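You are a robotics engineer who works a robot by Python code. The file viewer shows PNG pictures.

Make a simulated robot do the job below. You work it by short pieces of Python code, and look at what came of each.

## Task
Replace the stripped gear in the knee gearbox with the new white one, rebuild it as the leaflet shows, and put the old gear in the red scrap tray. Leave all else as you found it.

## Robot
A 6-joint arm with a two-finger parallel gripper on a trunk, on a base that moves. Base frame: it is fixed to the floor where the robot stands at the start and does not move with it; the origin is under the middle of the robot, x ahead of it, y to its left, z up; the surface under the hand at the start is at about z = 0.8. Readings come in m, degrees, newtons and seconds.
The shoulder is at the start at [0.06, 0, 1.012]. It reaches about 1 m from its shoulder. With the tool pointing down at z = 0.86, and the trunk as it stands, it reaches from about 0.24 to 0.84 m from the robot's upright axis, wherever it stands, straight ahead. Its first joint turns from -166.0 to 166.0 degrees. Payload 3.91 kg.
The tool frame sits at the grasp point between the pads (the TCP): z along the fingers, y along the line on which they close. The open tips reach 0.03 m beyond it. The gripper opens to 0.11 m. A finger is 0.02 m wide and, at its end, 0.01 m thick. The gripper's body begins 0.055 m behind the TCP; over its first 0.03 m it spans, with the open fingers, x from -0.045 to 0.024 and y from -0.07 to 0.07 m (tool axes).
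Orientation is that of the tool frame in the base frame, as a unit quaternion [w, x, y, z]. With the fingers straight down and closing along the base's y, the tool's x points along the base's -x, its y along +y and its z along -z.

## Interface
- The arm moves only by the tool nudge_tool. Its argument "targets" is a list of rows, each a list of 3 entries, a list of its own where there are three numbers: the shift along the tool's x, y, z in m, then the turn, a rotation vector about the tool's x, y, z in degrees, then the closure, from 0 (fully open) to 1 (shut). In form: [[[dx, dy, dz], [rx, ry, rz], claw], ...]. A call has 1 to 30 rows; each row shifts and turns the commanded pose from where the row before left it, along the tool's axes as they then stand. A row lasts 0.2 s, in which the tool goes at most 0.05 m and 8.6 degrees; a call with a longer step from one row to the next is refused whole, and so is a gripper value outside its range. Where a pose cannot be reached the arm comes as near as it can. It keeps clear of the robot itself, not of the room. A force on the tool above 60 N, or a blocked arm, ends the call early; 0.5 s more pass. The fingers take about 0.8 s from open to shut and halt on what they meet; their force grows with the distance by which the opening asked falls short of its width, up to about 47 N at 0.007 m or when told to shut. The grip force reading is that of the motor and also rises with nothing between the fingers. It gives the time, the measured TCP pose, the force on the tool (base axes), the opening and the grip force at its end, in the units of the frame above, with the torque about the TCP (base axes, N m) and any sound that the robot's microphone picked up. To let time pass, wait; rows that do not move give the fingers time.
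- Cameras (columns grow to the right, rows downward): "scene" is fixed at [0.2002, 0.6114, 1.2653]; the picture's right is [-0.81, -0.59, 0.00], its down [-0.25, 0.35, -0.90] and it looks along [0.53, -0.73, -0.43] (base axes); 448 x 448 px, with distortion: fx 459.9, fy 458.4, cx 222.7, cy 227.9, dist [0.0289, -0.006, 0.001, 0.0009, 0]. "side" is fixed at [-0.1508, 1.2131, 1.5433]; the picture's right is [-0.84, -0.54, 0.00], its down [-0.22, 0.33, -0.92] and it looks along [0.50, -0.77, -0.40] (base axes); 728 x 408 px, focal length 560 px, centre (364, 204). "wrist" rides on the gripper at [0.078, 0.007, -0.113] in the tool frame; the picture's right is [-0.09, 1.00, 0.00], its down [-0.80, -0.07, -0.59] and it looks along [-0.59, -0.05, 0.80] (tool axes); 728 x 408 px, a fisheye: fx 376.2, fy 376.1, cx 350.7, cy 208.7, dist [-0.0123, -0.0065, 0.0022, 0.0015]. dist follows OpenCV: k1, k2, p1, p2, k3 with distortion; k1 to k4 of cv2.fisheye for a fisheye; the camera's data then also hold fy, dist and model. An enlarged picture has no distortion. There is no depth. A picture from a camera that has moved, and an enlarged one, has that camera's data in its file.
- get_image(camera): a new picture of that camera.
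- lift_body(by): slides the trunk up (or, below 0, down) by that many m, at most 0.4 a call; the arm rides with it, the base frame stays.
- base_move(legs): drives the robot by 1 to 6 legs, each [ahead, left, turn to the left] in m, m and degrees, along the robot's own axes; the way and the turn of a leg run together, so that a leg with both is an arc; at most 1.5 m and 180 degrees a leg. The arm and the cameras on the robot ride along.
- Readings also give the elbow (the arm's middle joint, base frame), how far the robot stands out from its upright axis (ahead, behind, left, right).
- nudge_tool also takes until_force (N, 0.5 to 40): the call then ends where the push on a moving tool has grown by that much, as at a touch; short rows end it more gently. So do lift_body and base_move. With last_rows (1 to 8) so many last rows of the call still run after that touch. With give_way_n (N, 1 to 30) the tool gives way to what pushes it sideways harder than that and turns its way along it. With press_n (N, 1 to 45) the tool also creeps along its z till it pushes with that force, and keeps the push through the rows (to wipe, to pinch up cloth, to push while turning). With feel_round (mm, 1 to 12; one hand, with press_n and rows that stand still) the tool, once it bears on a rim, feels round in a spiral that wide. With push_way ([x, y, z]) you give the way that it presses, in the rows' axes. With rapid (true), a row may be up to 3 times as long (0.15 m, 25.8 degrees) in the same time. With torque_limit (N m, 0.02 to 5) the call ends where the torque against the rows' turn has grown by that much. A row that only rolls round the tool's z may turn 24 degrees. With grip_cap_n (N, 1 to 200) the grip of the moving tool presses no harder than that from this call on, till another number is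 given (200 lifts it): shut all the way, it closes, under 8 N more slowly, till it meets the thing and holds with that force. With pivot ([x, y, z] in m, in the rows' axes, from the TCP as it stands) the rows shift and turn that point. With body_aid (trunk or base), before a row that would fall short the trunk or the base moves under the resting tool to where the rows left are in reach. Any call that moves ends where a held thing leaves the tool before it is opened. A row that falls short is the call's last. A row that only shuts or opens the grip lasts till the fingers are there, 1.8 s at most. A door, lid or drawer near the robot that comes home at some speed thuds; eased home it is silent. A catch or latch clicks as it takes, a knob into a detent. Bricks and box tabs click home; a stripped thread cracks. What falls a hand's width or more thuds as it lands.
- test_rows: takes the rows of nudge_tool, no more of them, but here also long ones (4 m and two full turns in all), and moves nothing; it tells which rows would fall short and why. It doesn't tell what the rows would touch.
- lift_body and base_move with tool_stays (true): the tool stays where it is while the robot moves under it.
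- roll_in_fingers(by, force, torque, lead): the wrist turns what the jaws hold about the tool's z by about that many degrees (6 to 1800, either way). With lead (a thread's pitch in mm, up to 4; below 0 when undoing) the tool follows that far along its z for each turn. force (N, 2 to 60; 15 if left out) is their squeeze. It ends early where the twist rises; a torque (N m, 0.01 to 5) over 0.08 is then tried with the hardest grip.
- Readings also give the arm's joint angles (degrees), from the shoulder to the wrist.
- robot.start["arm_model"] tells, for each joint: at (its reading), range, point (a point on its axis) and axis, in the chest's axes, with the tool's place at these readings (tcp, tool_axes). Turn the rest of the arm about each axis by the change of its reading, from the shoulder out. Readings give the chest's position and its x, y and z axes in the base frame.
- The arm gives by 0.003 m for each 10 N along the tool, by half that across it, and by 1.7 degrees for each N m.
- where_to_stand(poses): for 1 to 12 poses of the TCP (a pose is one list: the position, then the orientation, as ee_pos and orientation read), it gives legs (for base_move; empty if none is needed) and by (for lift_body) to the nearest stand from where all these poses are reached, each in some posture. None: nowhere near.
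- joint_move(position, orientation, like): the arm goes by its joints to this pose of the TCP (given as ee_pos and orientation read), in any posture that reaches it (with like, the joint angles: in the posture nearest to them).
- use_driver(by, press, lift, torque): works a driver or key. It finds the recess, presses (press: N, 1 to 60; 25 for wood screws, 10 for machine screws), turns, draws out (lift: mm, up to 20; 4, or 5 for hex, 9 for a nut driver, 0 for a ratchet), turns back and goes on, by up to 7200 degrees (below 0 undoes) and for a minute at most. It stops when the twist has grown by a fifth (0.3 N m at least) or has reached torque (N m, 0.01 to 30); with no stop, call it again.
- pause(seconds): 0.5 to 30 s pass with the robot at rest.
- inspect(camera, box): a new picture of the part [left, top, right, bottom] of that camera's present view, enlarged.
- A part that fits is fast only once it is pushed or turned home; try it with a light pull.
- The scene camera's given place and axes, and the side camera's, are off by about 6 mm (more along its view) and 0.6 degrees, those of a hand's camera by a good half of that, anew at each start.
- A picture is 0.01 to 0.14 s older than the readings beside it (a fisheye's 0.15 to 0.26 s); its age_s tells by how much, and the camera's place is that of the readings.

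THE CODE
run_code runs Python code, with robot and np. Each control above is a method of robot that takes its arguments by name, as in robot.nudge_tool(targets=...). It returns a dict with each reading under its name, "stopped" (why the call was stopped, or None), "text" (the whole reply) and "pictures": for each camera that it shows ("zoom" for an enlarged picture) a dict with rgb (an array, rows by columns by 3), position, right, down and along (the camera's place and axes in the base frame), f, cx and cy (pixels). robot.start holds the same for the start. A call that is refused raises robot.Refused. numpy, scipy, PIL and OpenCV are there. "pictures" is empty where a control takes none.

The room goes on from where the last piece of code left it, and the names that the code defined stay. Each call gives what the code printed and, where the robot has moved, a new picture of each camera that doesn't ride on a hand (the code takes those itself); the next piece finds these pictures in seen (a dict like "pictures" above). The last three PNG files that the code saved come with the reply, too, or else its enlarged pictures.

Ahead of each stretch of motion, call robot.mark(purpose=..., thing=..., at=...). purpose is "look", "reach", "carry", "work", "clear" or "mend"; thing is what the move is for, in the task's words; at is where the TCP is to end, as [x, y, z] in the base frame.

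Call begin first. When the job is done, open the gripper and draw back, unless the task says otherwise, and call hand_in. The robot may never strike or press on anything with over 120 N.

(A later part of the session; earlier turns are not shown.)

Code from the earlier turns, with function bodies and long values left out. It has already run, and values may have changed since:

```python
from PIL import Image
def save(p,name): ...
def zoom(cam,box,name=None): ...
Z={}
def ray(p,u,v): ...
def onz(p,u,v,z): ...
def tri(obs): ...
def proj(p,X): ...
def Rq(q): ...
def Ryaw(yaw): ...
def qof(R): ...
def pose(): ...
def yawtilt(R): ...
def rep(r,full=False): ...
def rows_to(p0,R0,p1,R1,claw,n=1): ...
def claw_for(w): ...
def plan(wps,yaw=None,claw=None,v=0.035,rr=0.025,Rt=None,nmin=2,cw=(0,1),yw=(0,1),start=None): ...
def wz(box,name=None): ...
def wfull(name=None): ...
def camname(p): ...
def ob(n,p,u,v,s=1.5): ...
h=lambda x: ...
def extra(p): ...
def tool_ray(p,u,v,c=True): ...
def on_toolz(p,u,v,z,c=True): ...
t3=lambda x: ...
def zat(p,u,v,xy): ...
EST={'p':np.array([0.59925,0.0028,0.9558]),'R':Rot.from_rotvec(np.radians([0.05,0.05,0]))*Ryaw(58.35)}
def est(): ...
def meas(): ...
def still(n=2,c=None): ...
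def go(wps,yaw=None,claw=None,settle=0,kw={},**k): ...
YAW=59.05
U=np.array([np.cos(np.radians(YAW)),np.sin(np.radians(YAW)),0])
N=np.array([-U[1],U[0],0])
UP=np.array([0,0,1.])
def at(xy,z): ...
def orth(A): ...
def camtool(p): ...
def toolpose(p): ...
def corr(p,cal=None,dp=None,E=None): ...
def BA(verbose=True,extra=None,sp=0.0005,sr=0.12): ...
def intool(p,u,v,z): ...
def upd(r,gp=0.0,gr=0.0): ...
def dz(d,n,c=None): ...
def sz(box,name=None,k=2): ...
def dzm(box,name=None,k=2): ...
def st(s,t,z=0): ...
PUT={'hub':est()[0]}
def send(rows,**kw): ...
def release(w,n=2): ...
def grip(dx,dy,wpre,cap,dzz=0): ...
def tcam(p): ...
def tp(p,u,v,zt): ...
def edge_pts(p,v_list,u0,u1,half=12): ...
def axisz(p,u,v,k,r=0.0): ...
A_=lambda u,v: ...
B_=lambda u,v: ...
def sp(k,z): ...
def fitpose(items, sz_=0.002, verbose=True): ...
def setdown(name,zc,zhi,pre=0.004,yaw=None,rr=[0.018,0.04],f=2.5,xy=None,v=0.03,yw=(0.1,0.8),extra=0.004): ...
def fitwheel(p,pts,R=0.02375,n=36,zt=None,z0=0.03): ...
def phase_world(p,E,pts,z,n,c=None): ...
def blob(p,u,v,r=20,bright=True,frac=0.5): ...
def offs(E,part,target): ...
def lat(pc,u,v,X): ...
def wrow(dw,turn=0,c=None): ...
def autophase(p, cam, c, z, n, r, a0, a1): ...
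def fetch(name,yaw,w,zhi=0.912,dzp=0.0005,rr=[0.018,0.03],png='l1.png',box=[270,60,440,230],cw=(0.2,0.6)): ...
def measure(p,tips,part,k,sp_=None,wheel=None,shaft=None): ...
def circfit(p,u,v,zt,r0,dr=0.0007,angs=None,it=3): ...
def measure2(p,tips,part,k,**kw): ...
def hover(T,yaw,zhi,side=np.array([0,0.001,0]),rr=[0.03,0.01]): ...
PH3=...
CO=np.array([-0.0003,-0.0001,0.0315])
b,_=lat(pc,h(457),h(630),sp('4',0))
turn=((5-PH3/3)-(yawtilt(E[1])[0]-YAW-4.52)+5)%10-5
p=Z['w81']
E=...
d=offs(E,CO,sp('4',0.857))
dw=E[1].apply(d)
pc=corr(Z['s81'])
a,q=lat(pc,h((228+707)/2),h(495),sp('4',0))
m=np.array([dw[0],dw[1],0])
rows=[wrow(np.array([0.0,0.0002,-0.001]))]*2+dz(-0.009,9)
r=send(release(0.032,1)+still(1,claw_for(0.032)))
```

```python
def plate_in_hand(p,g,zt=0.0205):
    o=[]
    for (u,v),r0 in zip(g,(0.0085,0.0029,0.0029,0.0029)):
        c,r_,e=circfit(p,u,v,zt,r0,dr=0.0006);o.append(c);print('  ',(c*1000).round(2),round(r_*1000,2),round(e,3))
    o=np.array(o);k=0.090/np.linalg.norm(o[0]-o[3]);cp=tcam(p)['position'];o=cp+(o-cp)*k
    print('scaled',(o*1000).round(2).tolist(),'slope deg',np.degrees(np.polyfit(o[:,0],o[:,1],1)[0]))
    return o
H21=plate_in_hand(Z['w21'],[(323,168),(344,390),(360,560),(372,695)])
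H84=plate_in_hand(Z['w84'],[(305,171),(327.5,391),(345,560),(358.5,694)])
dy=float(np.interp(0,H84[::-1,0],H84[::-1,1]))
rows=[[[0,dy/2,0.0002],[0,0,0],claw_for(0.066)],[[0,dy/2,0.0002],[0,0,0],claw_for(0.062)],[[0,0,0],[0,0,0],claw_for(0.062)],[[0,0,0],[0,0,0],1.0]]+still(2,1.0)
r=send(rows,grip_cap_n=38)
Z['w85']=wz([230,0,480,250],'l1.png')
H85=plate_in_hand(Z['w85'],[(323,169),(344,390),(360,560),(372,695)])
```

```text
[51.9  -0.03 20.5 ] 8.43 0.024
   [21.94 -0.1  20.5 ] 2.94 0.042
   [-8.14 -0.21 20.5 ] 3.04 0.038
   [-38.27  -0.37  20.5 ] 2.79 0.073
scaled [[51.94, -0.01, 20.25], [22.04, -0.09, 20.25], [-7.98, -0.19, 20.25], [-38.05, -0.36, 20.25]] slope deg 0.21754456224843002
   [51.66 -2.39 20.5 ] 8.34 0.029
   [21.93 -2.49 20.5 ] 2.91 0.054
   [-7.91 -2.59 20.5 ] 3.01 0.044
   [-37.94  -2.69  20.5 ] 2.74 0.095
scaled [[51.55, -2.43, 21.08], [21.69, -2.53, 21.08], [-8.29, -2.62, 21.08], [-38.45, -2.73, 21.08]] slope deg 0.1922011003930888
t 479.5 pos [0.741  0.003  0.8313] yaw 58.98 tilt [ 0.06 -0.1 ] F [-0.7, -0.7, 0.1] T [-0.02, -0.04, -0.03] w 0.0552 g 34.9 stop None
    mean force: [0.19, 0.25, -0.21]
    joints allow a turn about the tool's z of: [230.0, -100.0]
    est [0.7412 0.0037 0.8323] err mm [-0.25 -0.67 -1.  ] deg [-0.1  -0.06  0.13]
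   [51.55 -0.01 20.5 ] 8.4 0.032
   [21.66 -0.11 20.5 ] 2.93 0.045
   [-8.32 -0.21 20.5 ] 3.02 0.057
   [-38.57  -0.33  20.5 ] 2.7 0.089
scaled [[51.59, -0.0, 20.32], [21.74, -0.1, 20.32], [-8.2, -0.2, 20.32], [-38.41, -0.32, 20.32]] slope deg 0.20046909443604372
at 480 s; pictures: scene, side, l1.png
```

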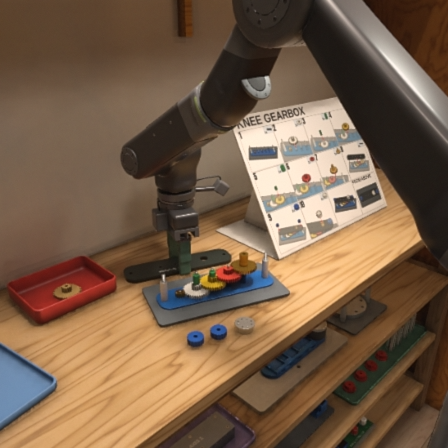

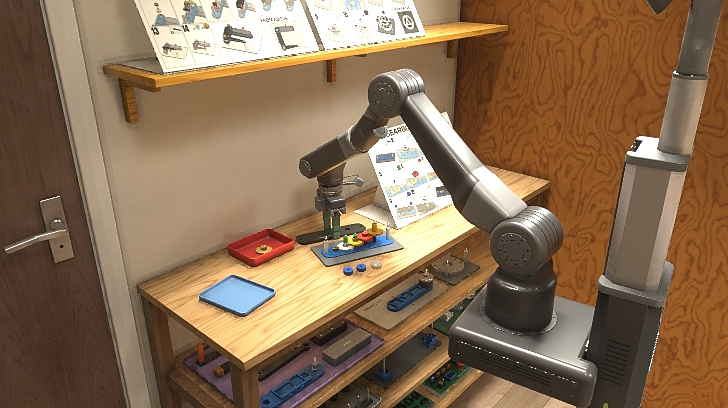

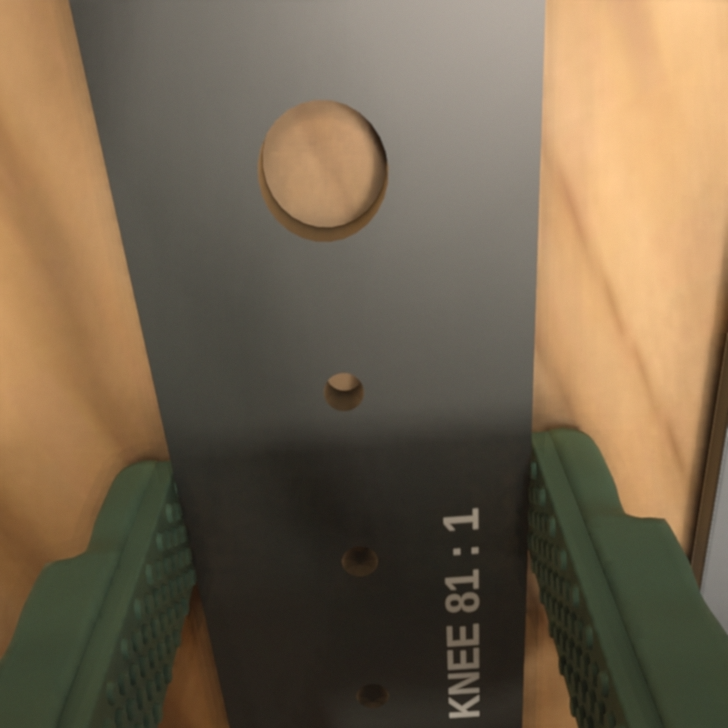

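```python
PP=st(0.0956,0.0005)
robot.mark(purpose='carry',thing='top plate',at=list(at(PP,0.8803)))
r=hover(at(PP,0.9045),YAW,0.928,side=np.array([0.0008,-0.0005,0]),rr=[0.025,0.01])
Z['w86']=wz([230,0,480,250],'l1.png');Z['w86b']=wz([290,15,390,115],'l3.png')
Z['s86a']=sz([140,225,215,300]);Z['s86b']=sz([210,215,285,290])
Image.fromarray(np.hstack([Z['s86a']['rgb'],Z['s86b']['rgb']])).resize((1792,896),Image.BICUBIC).save('l2.png')
H86=plate_in_hand(Z['w86'],[(323,169),(344,390),(360,560),(372,695)])
print(proj(corr(Z['w86b'],E=est()),sp('4',0.8733)))
```

```text
t 483.2 pos [0.6244 0.0369 0.9047] yaw 58.98 tilt [ 0.06 -0.1 ] F [0.9, -1.0, -0.8] T [0.0, -0.02, 0.03] w 0.0552 g 34.6 stop None
    mean force: [-0.15, -0.26, -0.89]
    joints allow a turn about the tool's z of: [230.0, -100.0]
    est [0.6246 0.0382 0.9045] err mm [-0.18 -1.3   0.2 ] deg [-0.1  -0.06 -0.07]
   [51.55  0.02 20.5 ] 8.41 0.031
   [21.61 -0.09 20.5 ] 2.91 0.028
   [-8.49 -0.09 20.5 ] 2.75 0.065
   [-38.3   -0.31  20.5 ] 2.89 0.047
scaled [[51.52, 0.02, 20.7], [21.53, -0.1, 20.7], [-8.62, -0.1, 20.7], [-38.48, -0.32, 20.7]] slope deg 0.1940741671284324
[[377.7515 184.6366]]
at 483 s; pictures: scene, side, l1.png, l3.png, l2.png
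```

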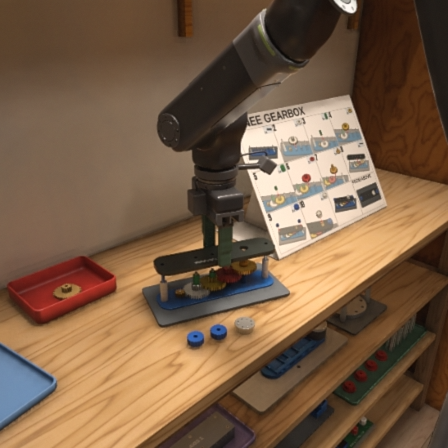

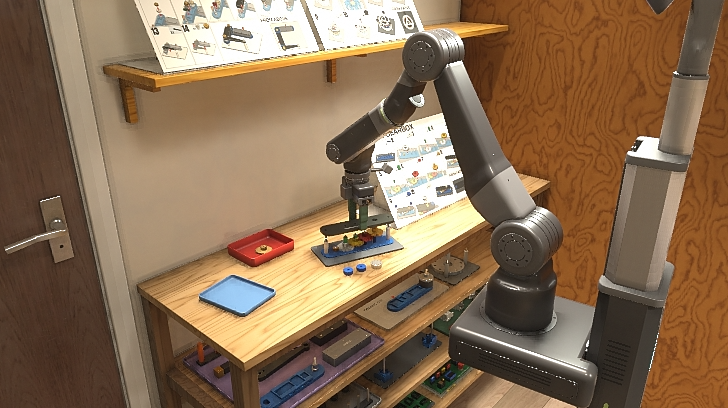

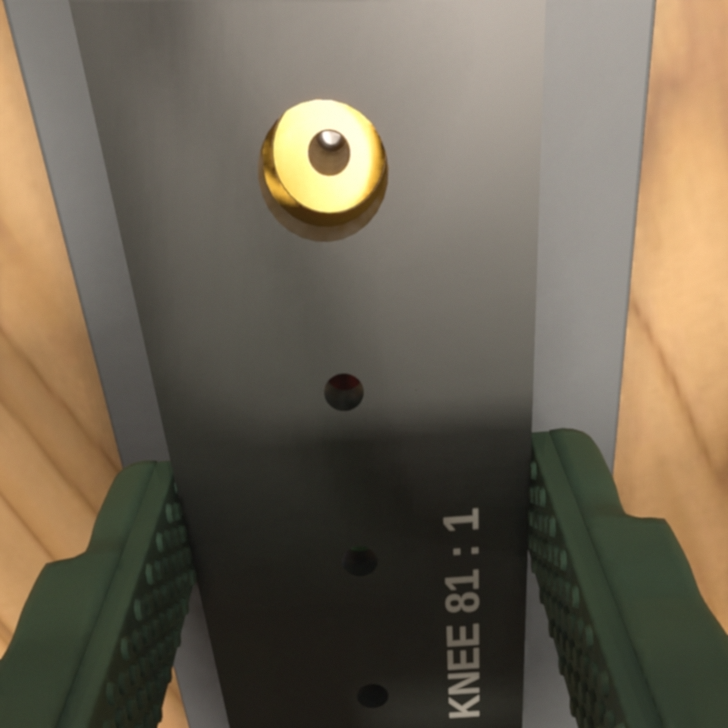

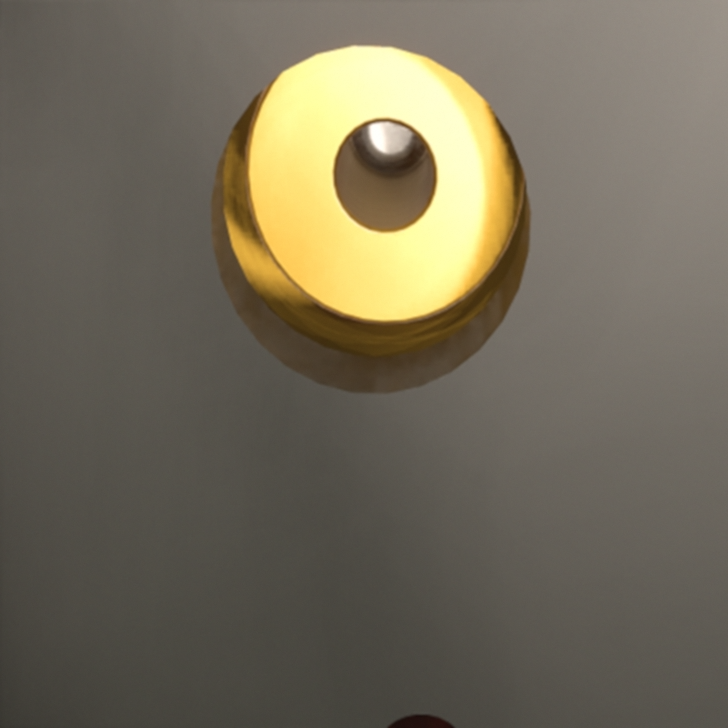

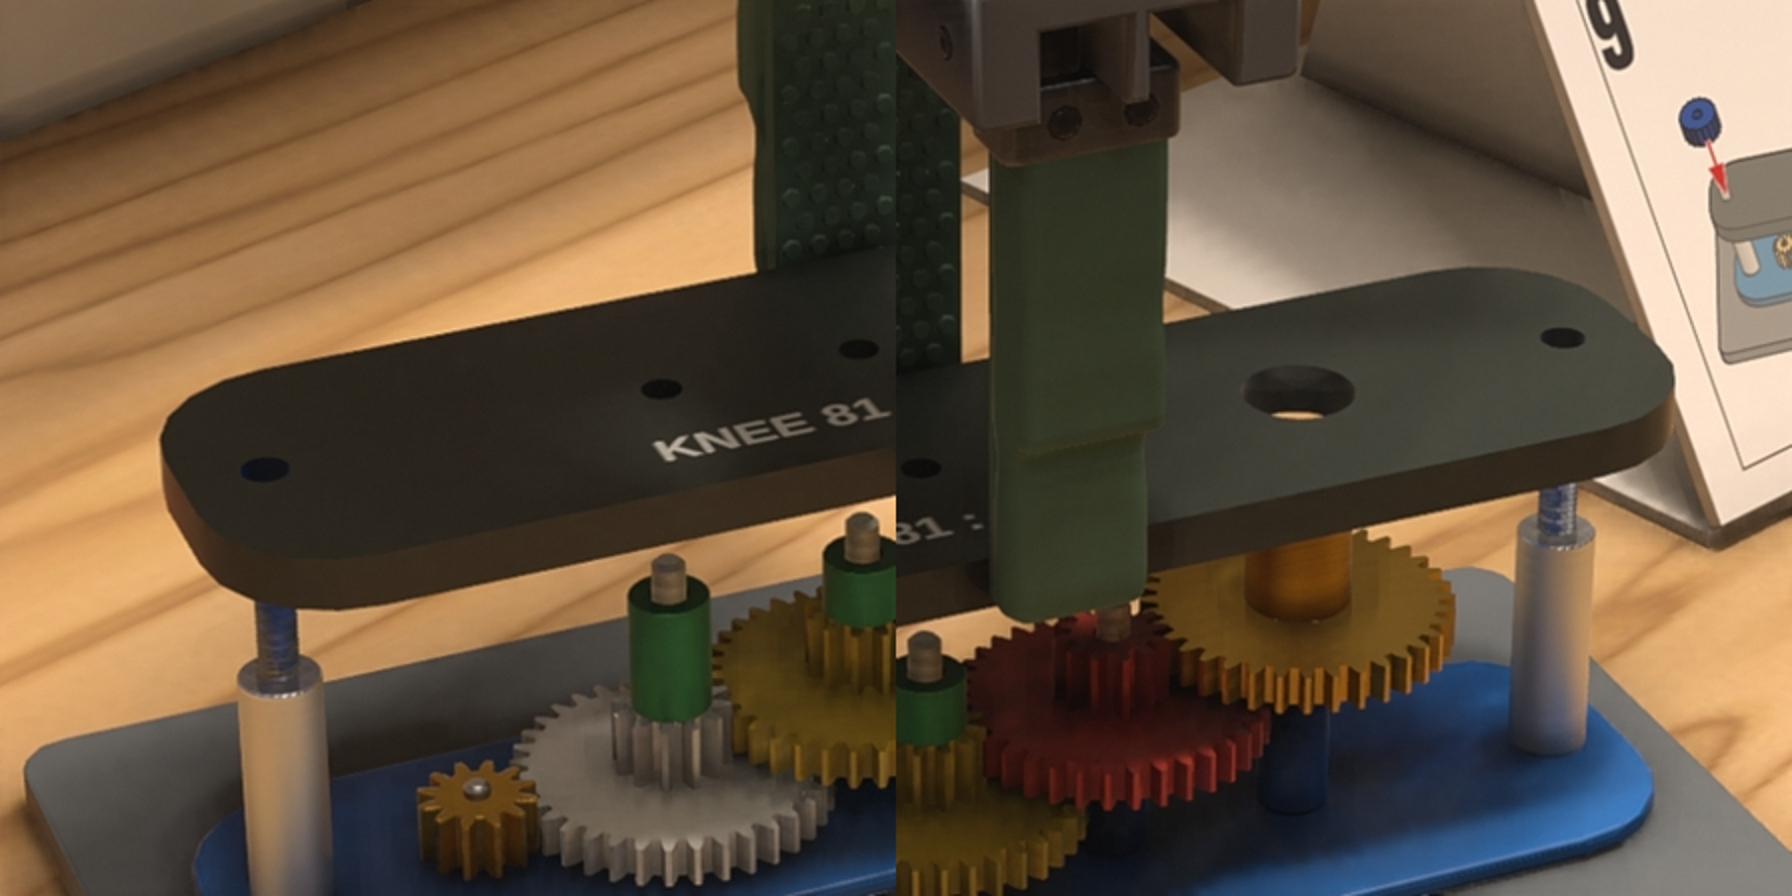

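```python
zt=0.9047-0.8733
c,r_,e=circfit(Z['w86b'],385,175,zt,0.003);hb=circfit(Z['w86b'],371,228,0.0205,0.0084,angs=np.arange(60,301,3))[0]
print('shaft',c*1000,r_,'hole',hb*1000,'diff',(c-hb)*1000)
def base_edges(p,zb,l,r_):
    out=[]
    for (u0,u1) in (l,r_):
        vs=list(range(40,421,20));P=np.array([tp(p,u,v,zb) for u,v in edge_pts(p,vs,u0,u1,half=9)])*1000
        k=np.polyfit(P[:,0],P[:,1],1);res=P[:,1]-np.polyval(k,P[:,0]);ok=np.abs(res)<0.25;k=np.polyfit(P[ok,0],P[ok,1],1);out.append((round(np.degrees(k[0]),3),round(k[1],2),int(ok.sum())))
    return out
def guess(p,E_,t,z):
    uv=proj(corr(p,E=E_),[st(s,t,z) for s in np.linspace(-0.02,0.2,80)]);return [int(np.interp(v,uv[:,1],uv[:,0])) for v in (40,420)]
zb=0.8115
print('now',base_edges(Z['w86'],0.9047-zb,(17,110),(653,617)))
print('lifted before',base_edges(Z['w20'],0.8990-zb,(10,106),(660,622)))
L_=[tp(Z['w86'],17,40,0.9047-zb)[1],tp(Z['w86'],653,40,0.9047-zb)[1]];print(L_)
E19=(at(PP,0.8803),Ryaw(59.25))
print('seated before',base_edges(Z['w19'],0.8803-zb,[max(10,x) for x in guess(Z['w19'],E19,L_[0]+0.0002,zb)],guess(Z['w19'],E19,L_[1]+0.0002,zb)))
for nm,(pp,u,v,k) in dict(A=(Z['s86a'],264.5,469,'A'),h1=(Z['s86a'],661.5,388.5,'1'),B=(Z['s86b'],1563-896,338,'B'),big=(Z['s86b'],1299-896,391.5,'4')).items():
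    print(nm,'hole',round(lat(corr(pp),h(u),h(v),sp(k,0))[0],2),zat(pp,h(u),h(v),sp(k,0))[2].round(4))
for nm,(pp,u,v,k) in dict(A=(Z['s86a'],277.5,640,'A'),h1=(Z['s86a'],668.5,575,'1'),B=(Z['s86b'],1558-896,510,'B'),big=(Z['s86b'],1298.5-896,570,'4')).items():
    print(nm,'pin',round(lat(corr(pp),h(u),h(v),sp(k,0))[0],2))
```

```text
shaft [51.9812  0.617  31.4   ] 0.0029258798055455462 hole [51.5025  0.0301 20.5   ] diff [ 0.4787  0.5869 10.9   ]
now [(np.float64(0.238), np.float64(-58.95), 20), (np.float64(0.155), np.float64(60.12), 20)]
lifted before [(np.float64(0.242), np.float64(-59.41), 10), (np.float64(0.208), np.float64(59.91), 20)]
[np.float64(-0.057759729436414456), np.float64(0.06034043624118644)]
seated before [(np.float64(7.202), np.float64(-59.27), 3), (np.float64(0.192), np.float64(59.85), 20)]
A hole 0.72 0.8854
h1 hole 0.44 0.8852
B hole -0.02 0.8848
big hole 0.06 0.8849
A pin 0.48
h1 pin 0.25
B pin -0.38
big pin -0.4
at 483 s; pictures: none, as the robot has not moved
```

```python
EST['p'][2]=0.9047
m=np.array([-0.0003,0.0001,0])
rows=[wrow(m/3-0.0007*UP)]*3+dz(-0.002,4)+dz(-0.003,3)
r=send(rows+still(2),until_force=4)
Z['w87b']=wz([290,15,390,115],'l3.png')
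Z['s87a']=sz([140,225,215,300]);Z['s87b']=sz([210,215,285,290])
Image.fromarray(np.hstack([Z['s87a']['rgb'],Z['s87b']['rgb']])).resize((1792,896),Image.BICUBIC).save('l2.png')
```

```text
t 485.8 pos [0.6233 0.037  0.8982] yaw 58.98 tilt [ 0.06 -0.1 ] F [0.4, 0.6, -0.8] T [-0.01, 0.03, 0.04] w 0.0552 g 35.3 stop None
    mean force: [-0.63, 0.09, -0.88]
    joints allow a turn about the tool's z of: [230.0, -100.0]
    est [0.6243 0.0383 0.8976] err mm [-0.98 -1.3   0.6 ] deg [-0.1  -0.06 -0.07]
at 486 s; pictures: scene, side, l3.png, l2.png
```

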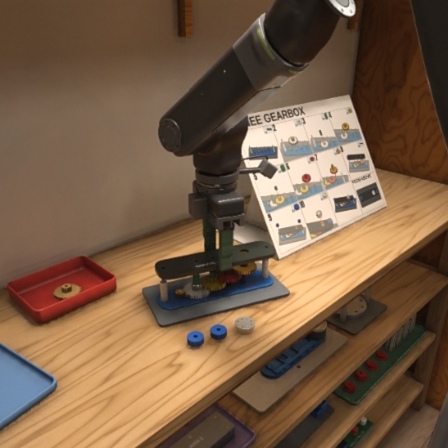

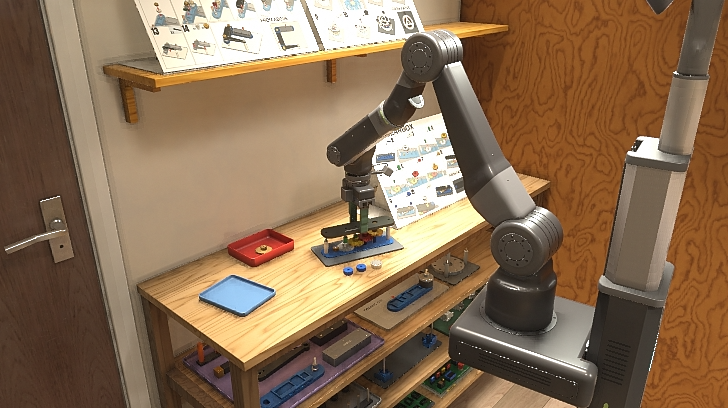

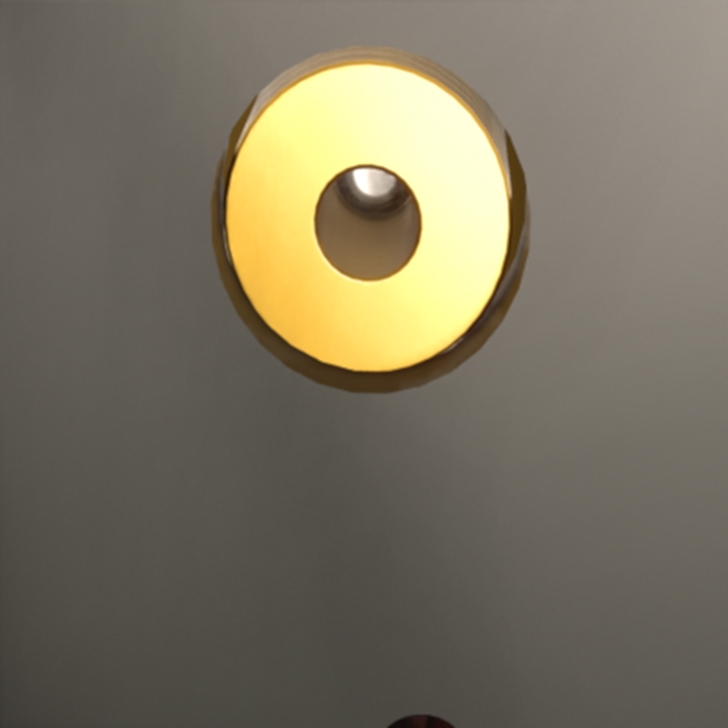

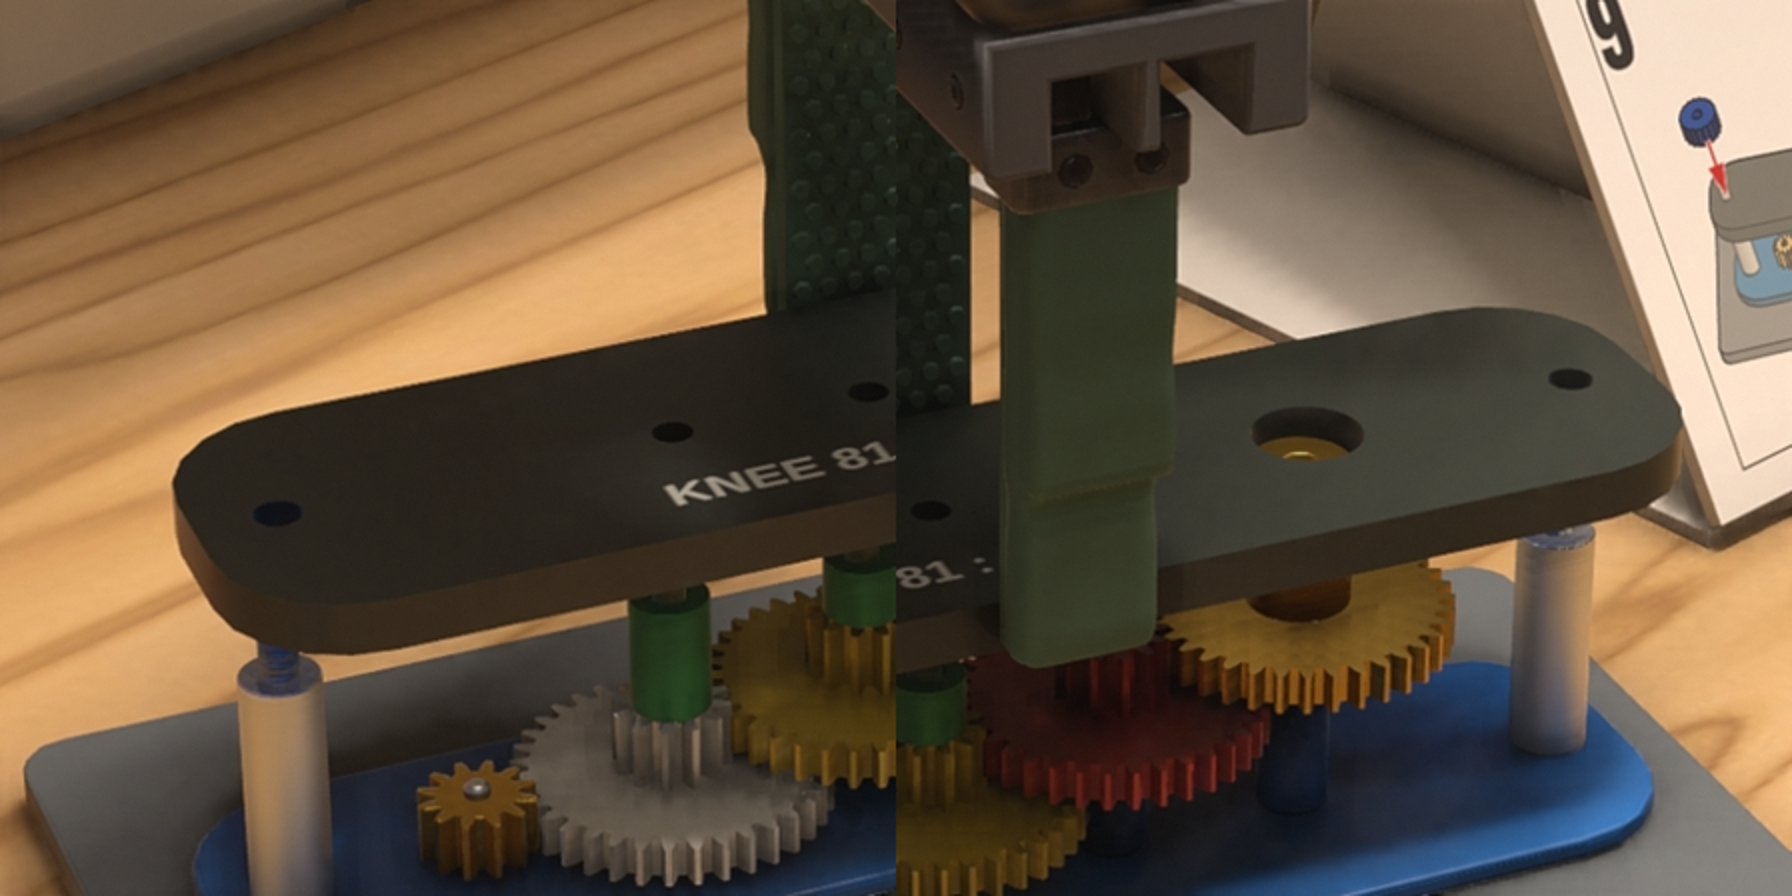

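```python
zt=0.8980-0.8733
c,r_,e=circfit(Z['w87b'],368,222.5,zt,0.003);print('diff',(c-hb)*1000,r_)
for nm,(pp,u,v,k) in dict(A=(Z['s87a'],277,513.5,'A'),h1=(Z['s87a'],672.5,432,'1'),B=(Z['s87b'],1571-896,379,'B'),big=(Z['s87b'],1308-896,434,'4')).items():
    print(nm,'hole',round(lat(corr(pp),h(u),h(v),sp(k,0))[0],2))
m=0.0007*U-0.0001*N
rows=[wrow(m/3-0.0004*UP)]*3+still(1)+dz(-0.003,5)+dz(-0.002,2)
r=send(rows+still(2),until_force=5)
Z['w88']=wz([230,0,480,250],'l1.png')
Z['s88a']=sz([140,225,215,300]);Z['s88b']=sz([210,215,285,290])
Image.fromarray(np.hstack([Z['s88a']['rgb'],Z['s88b']['rgb']])).resize((1792,896),Image.BICUBIC).save('l2.png')
```

```text
diff [-0.6185 -0.3271  4.2   ] 0.0029223137589145403
A hole -0.59
h1 hole -0.93
B hole -1.48
big hole -1.4
t 488.6 pos [0.6247 0.0368 0.8909] yaw 58.98 tilt [ 0.06 -0.1 ] F [-0.8, 1.1, -1.9] T [0.0, 0.0, 0.04] w 0.0552 g 35.1 stop None
    mean force: [-0.11, -0.07, -0.74]
    joints allow a turn about the tool's z of: [230.0, -100.0]
    est [0.6247 0.0388 0.8914] err mm [-0.02 -2.04 -0.5 ] deg [-0.1  -0.06 -0.07]
at 489 s; pictures: scene, side, l1.png, l2.png
```

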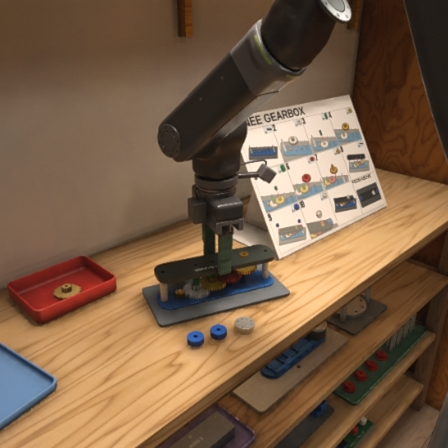

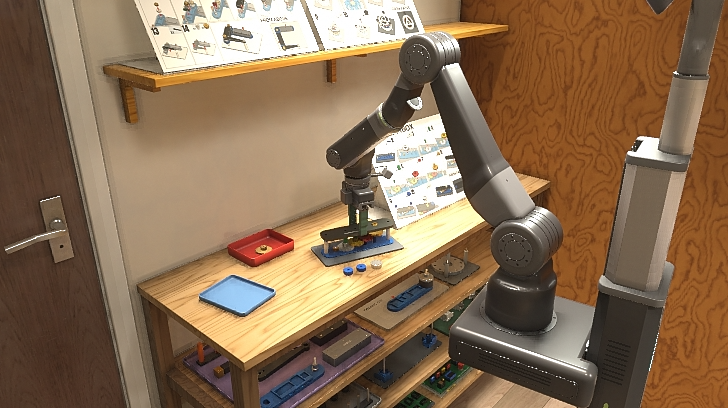

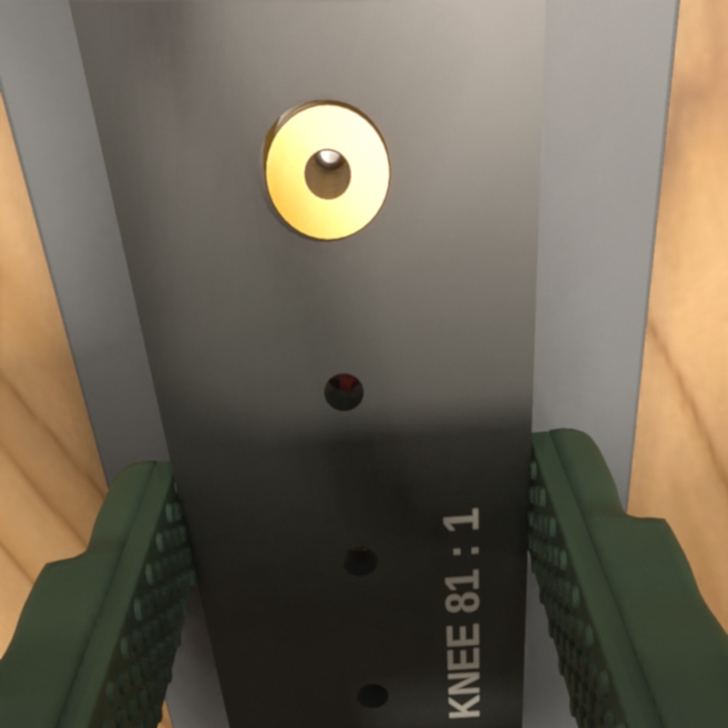

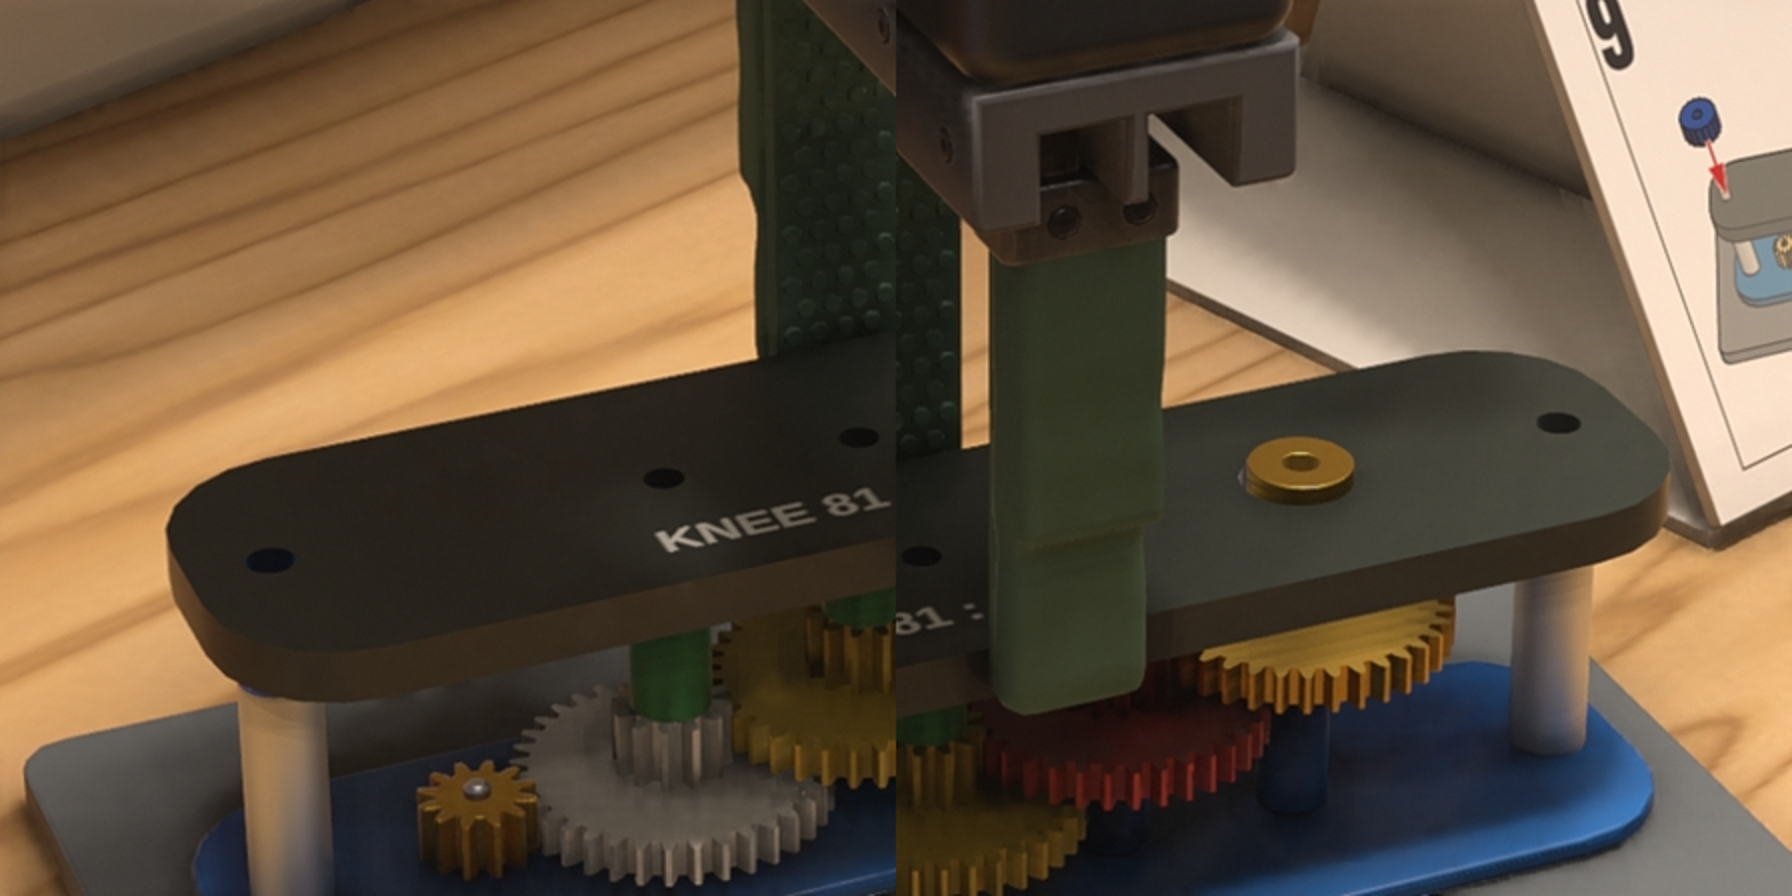

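```python
rows=[wrow(np.array([-0.0002,0,-0.002]))]+dz(-0.013,13)
r=send(rows,until_force=6)
r=send(still(2))
Z['w89']=wz([230,0,480,250],'l1.png')
Z['s89a']=sz([140,240,215,315]);Z['s89b']=sz([210,230,285,305])
Image.fromarray(np.hstack([Z['s89a']['rgb'],Z['s89b']['rgb']])).resize((1792,896),Image.BICUBIC).save('l2.png')
```

```text
t 491.7 pos [0.6258 0.0374 0.88  ] yaw 58.98 tilt [ 0.01 -0.26] F [-0.7, -1.6, -0.4] T [-0.07, -0.01, 0.03] w 0.0552 g 35.4 stop stopped in row 13: the force on the tool changed by as much as was asked; the commanded pose now lies on the row's line, as far along as the tool got
    joints allow a turn about the tool's z of: [230.0, -100.0]
    stopped in row 13: the force on the tool changed by as much as was asked; the commanded pose now lies on the row's line, as far along as the tool got
    est [0.6245 0.0388 0.88  ] err mm [ 1.28 -1.44  0.  ] deg [-0.26 -0.01 -0.07]
t 492.2 pos [0.6258 0.0374 0.8801] yaw 58.98 tilt [ 0.01 -0.26] F [0.3, -2.7, -0.9] T [-0.03, 0.0, -0.02] w 0.0552 g 35.3 stop None
    mean force: [-0.56, -2.01, -0.55]
    joints allow a turn about the tool's z of: [230.0, -100.0]
    est [0.6245 0.0388 0.88  ] err mm [ 1.28 -1.44  0.1 ] deg [-0.26 -0.01 -0.07]
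at 492 s; pictures: scene, side, l1.png, l2.png
```

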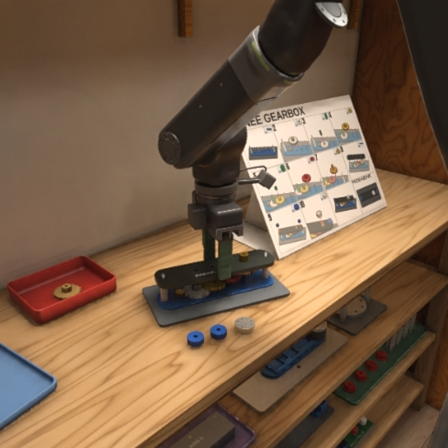

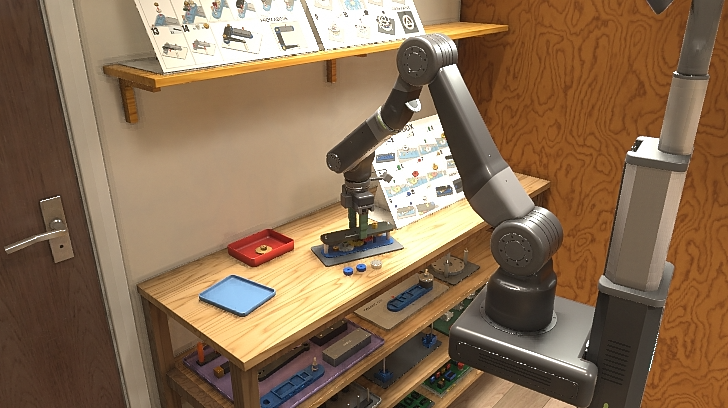

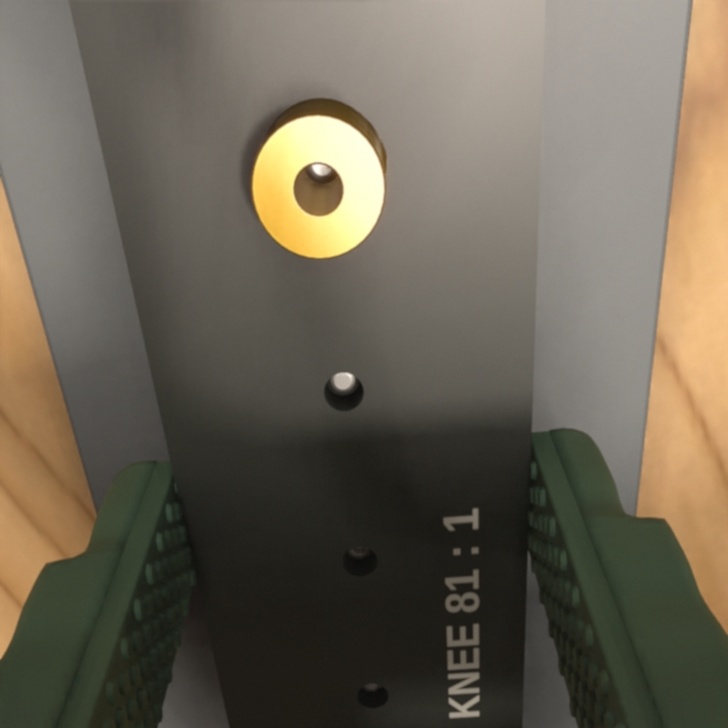

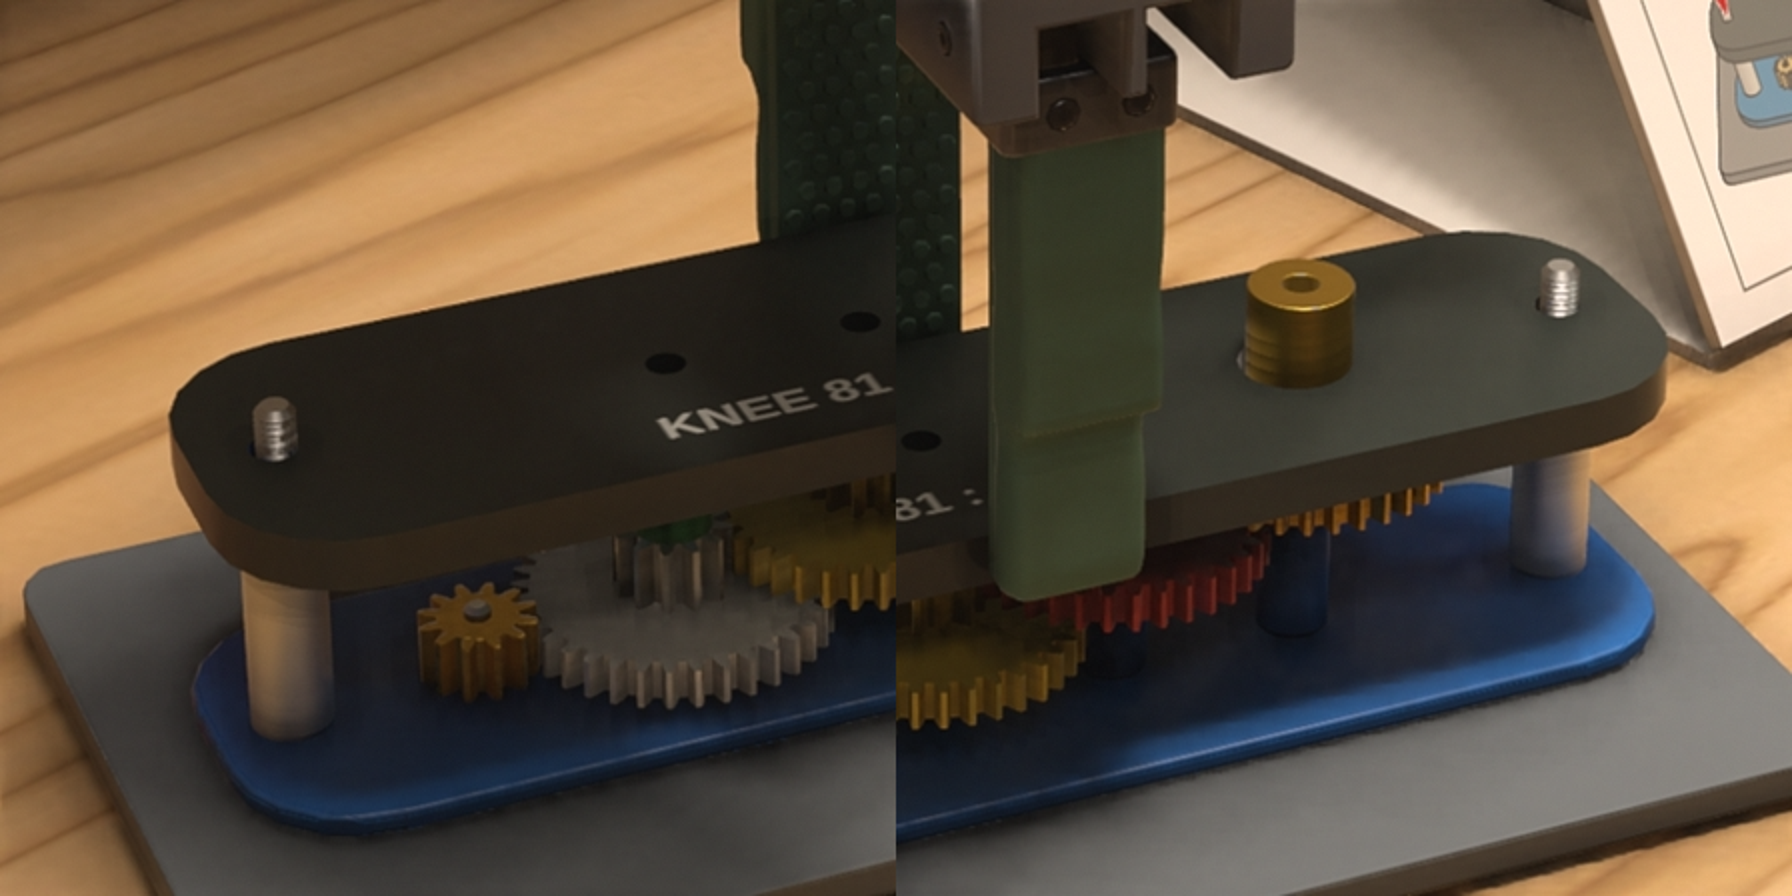

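```python
robot.mark(purpose='clear',thing='top plate',at=list(at(PP,0.92)))
r=send(release(0.070,1))
robot.mark(purpose='reach',thing='blue thumb nut',at=list(at(PUT['A'],0.8346)))
Z['w90']=fetch('A',YAW,0.040,zhi=0.918,rr=[0.016,0.03],dzp=-0.0012,cw=(0.3,0.65))
```

```text
t 493.0 pos [0.6252 0.0385 0.8809] yaw 58.98 tilt [-0.04 -0.16] F [0.0, 0.7, -0.1] T [-0.03, 0.02, -0.01] w 0.0701 g 0.1 stop None
    mean force: [0.58, -1.1, -0.37]
    joints allow a turn about the tool's z of: [230.0, -100.0]
    est [0.6245 0.0388 0.88  ] err mm [ 0.68 -0.34  0.9 ] deg [-0.16  0.04 -0.07]
t 496.3 pos [0.5715 0.1682 0.8337] yaw 58.92 tilt [-0.2  -0.11] F [0.4, -0.5, -0.3] T [-0.02, 0.0, -0.01] w 0.0402 g 0.0 stop None
    mean force: [-0.14, 0.01, 0.1]
    joints allow a turn about the tool's z of: [220.0, -120.0]
    est [0.5706 0.1683 0.835 ] err mm [ 0.88 -0.07 -1.3 ] deg [-0.11  0.2  -0.13]
at 496 s; pictures: scene, side, l1.png
```

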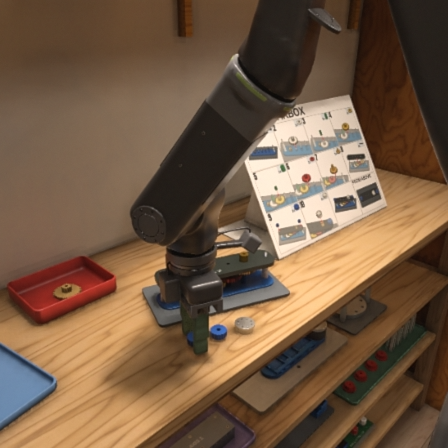

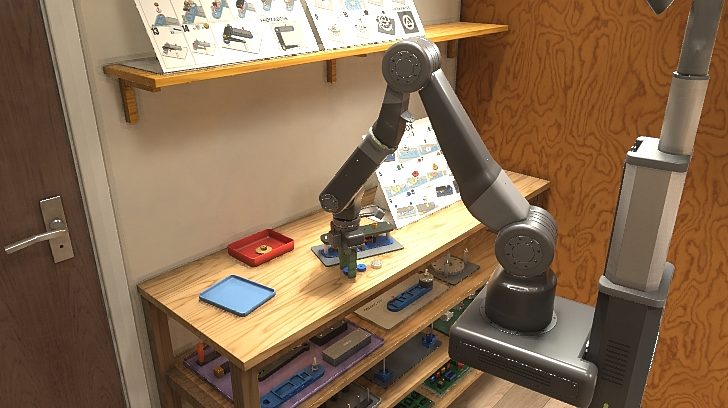

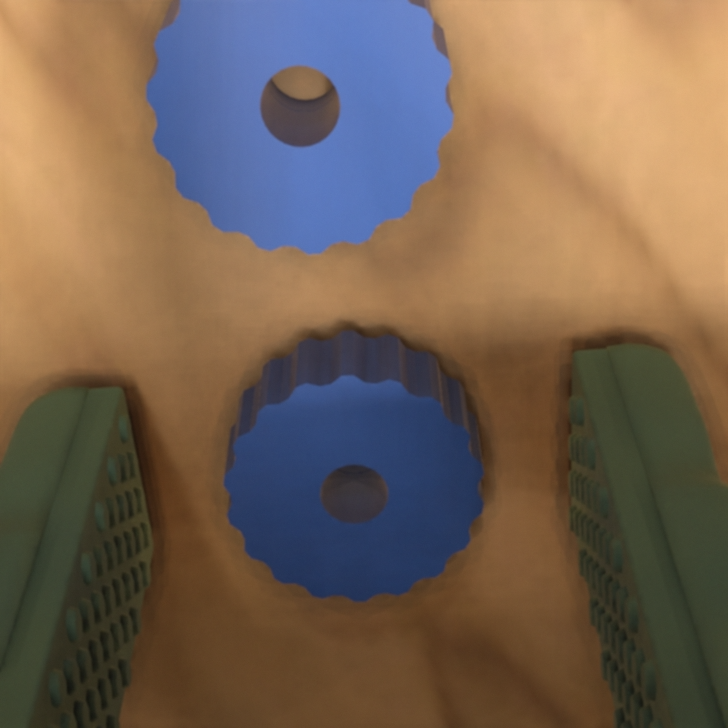

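```python
d=tp(Z['w90'],354.5,493.5,0.0172);print(d*1000)
r=grip(float(d[0]),float(d[1]),0.033,20)
Z['w91']=wz([270,60,440,230])
robot.mark(purpose='carry',thing='blue thumb nut',at=list(sp('A',0.8955)))
r=hover(sp('A',0.9015),YAW,0.925,side=np.array([-0.0006,0.0006,0]),rr=[0.03,0.01])
Z['w92']=wz([250,0,450,200],'l1.png')
Z['w92b']=wz([300,105,410,215],'l3.png')
Z['s92']=sz([143,248,183,288],'l2.png')
print(proj(corr(Z['w92'],E=est()),[sp('1',0.8602),sp('A',0.867)]))
```

```text
[ 0.851   0.0315 17.2   ]
t 498.1 pos [0.5697 0.1663 0.8356] yaw 58.92 tilt [-0.16  0.04] F [1.6, -0.8, 0.2] T [0.01, 0.01, -0.01] w 0.0249 g 17.8 stop None
    mean force: [-0.09, -0.02, 0.33]
    joints allow a turn about the tool's z of: [220.0, -120.0]
    est [0.5702 0.1676 0.835 ] err mm [-0.45 -1.26  0.6 ] deg [ 0.04  0.16 -0.13]
t 501.7 pos [0.6729 0.1215 0.9036] yaw 58.82 tilt [-0.26 -0.01] F [-0.7, -0.1, -0.5] T [0.03, -0.02, 0.0] w 0.0249 g 17.7 stop None
    mean force: [0.1, 0.06, -0.02]
    joints allow a turn about the tool's z of: [220.0, -110.0]
    est [0.6738 0.1211 0.9015] err mm [-0.92  0.35  2.1 ] deg [-0.01  0.26 -0.23]
[[328.1908  95.4901]
 [372.2315 580.1626]]
at 502 s; pictures: scene, side, l1.png, l3.png, l2.png
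```

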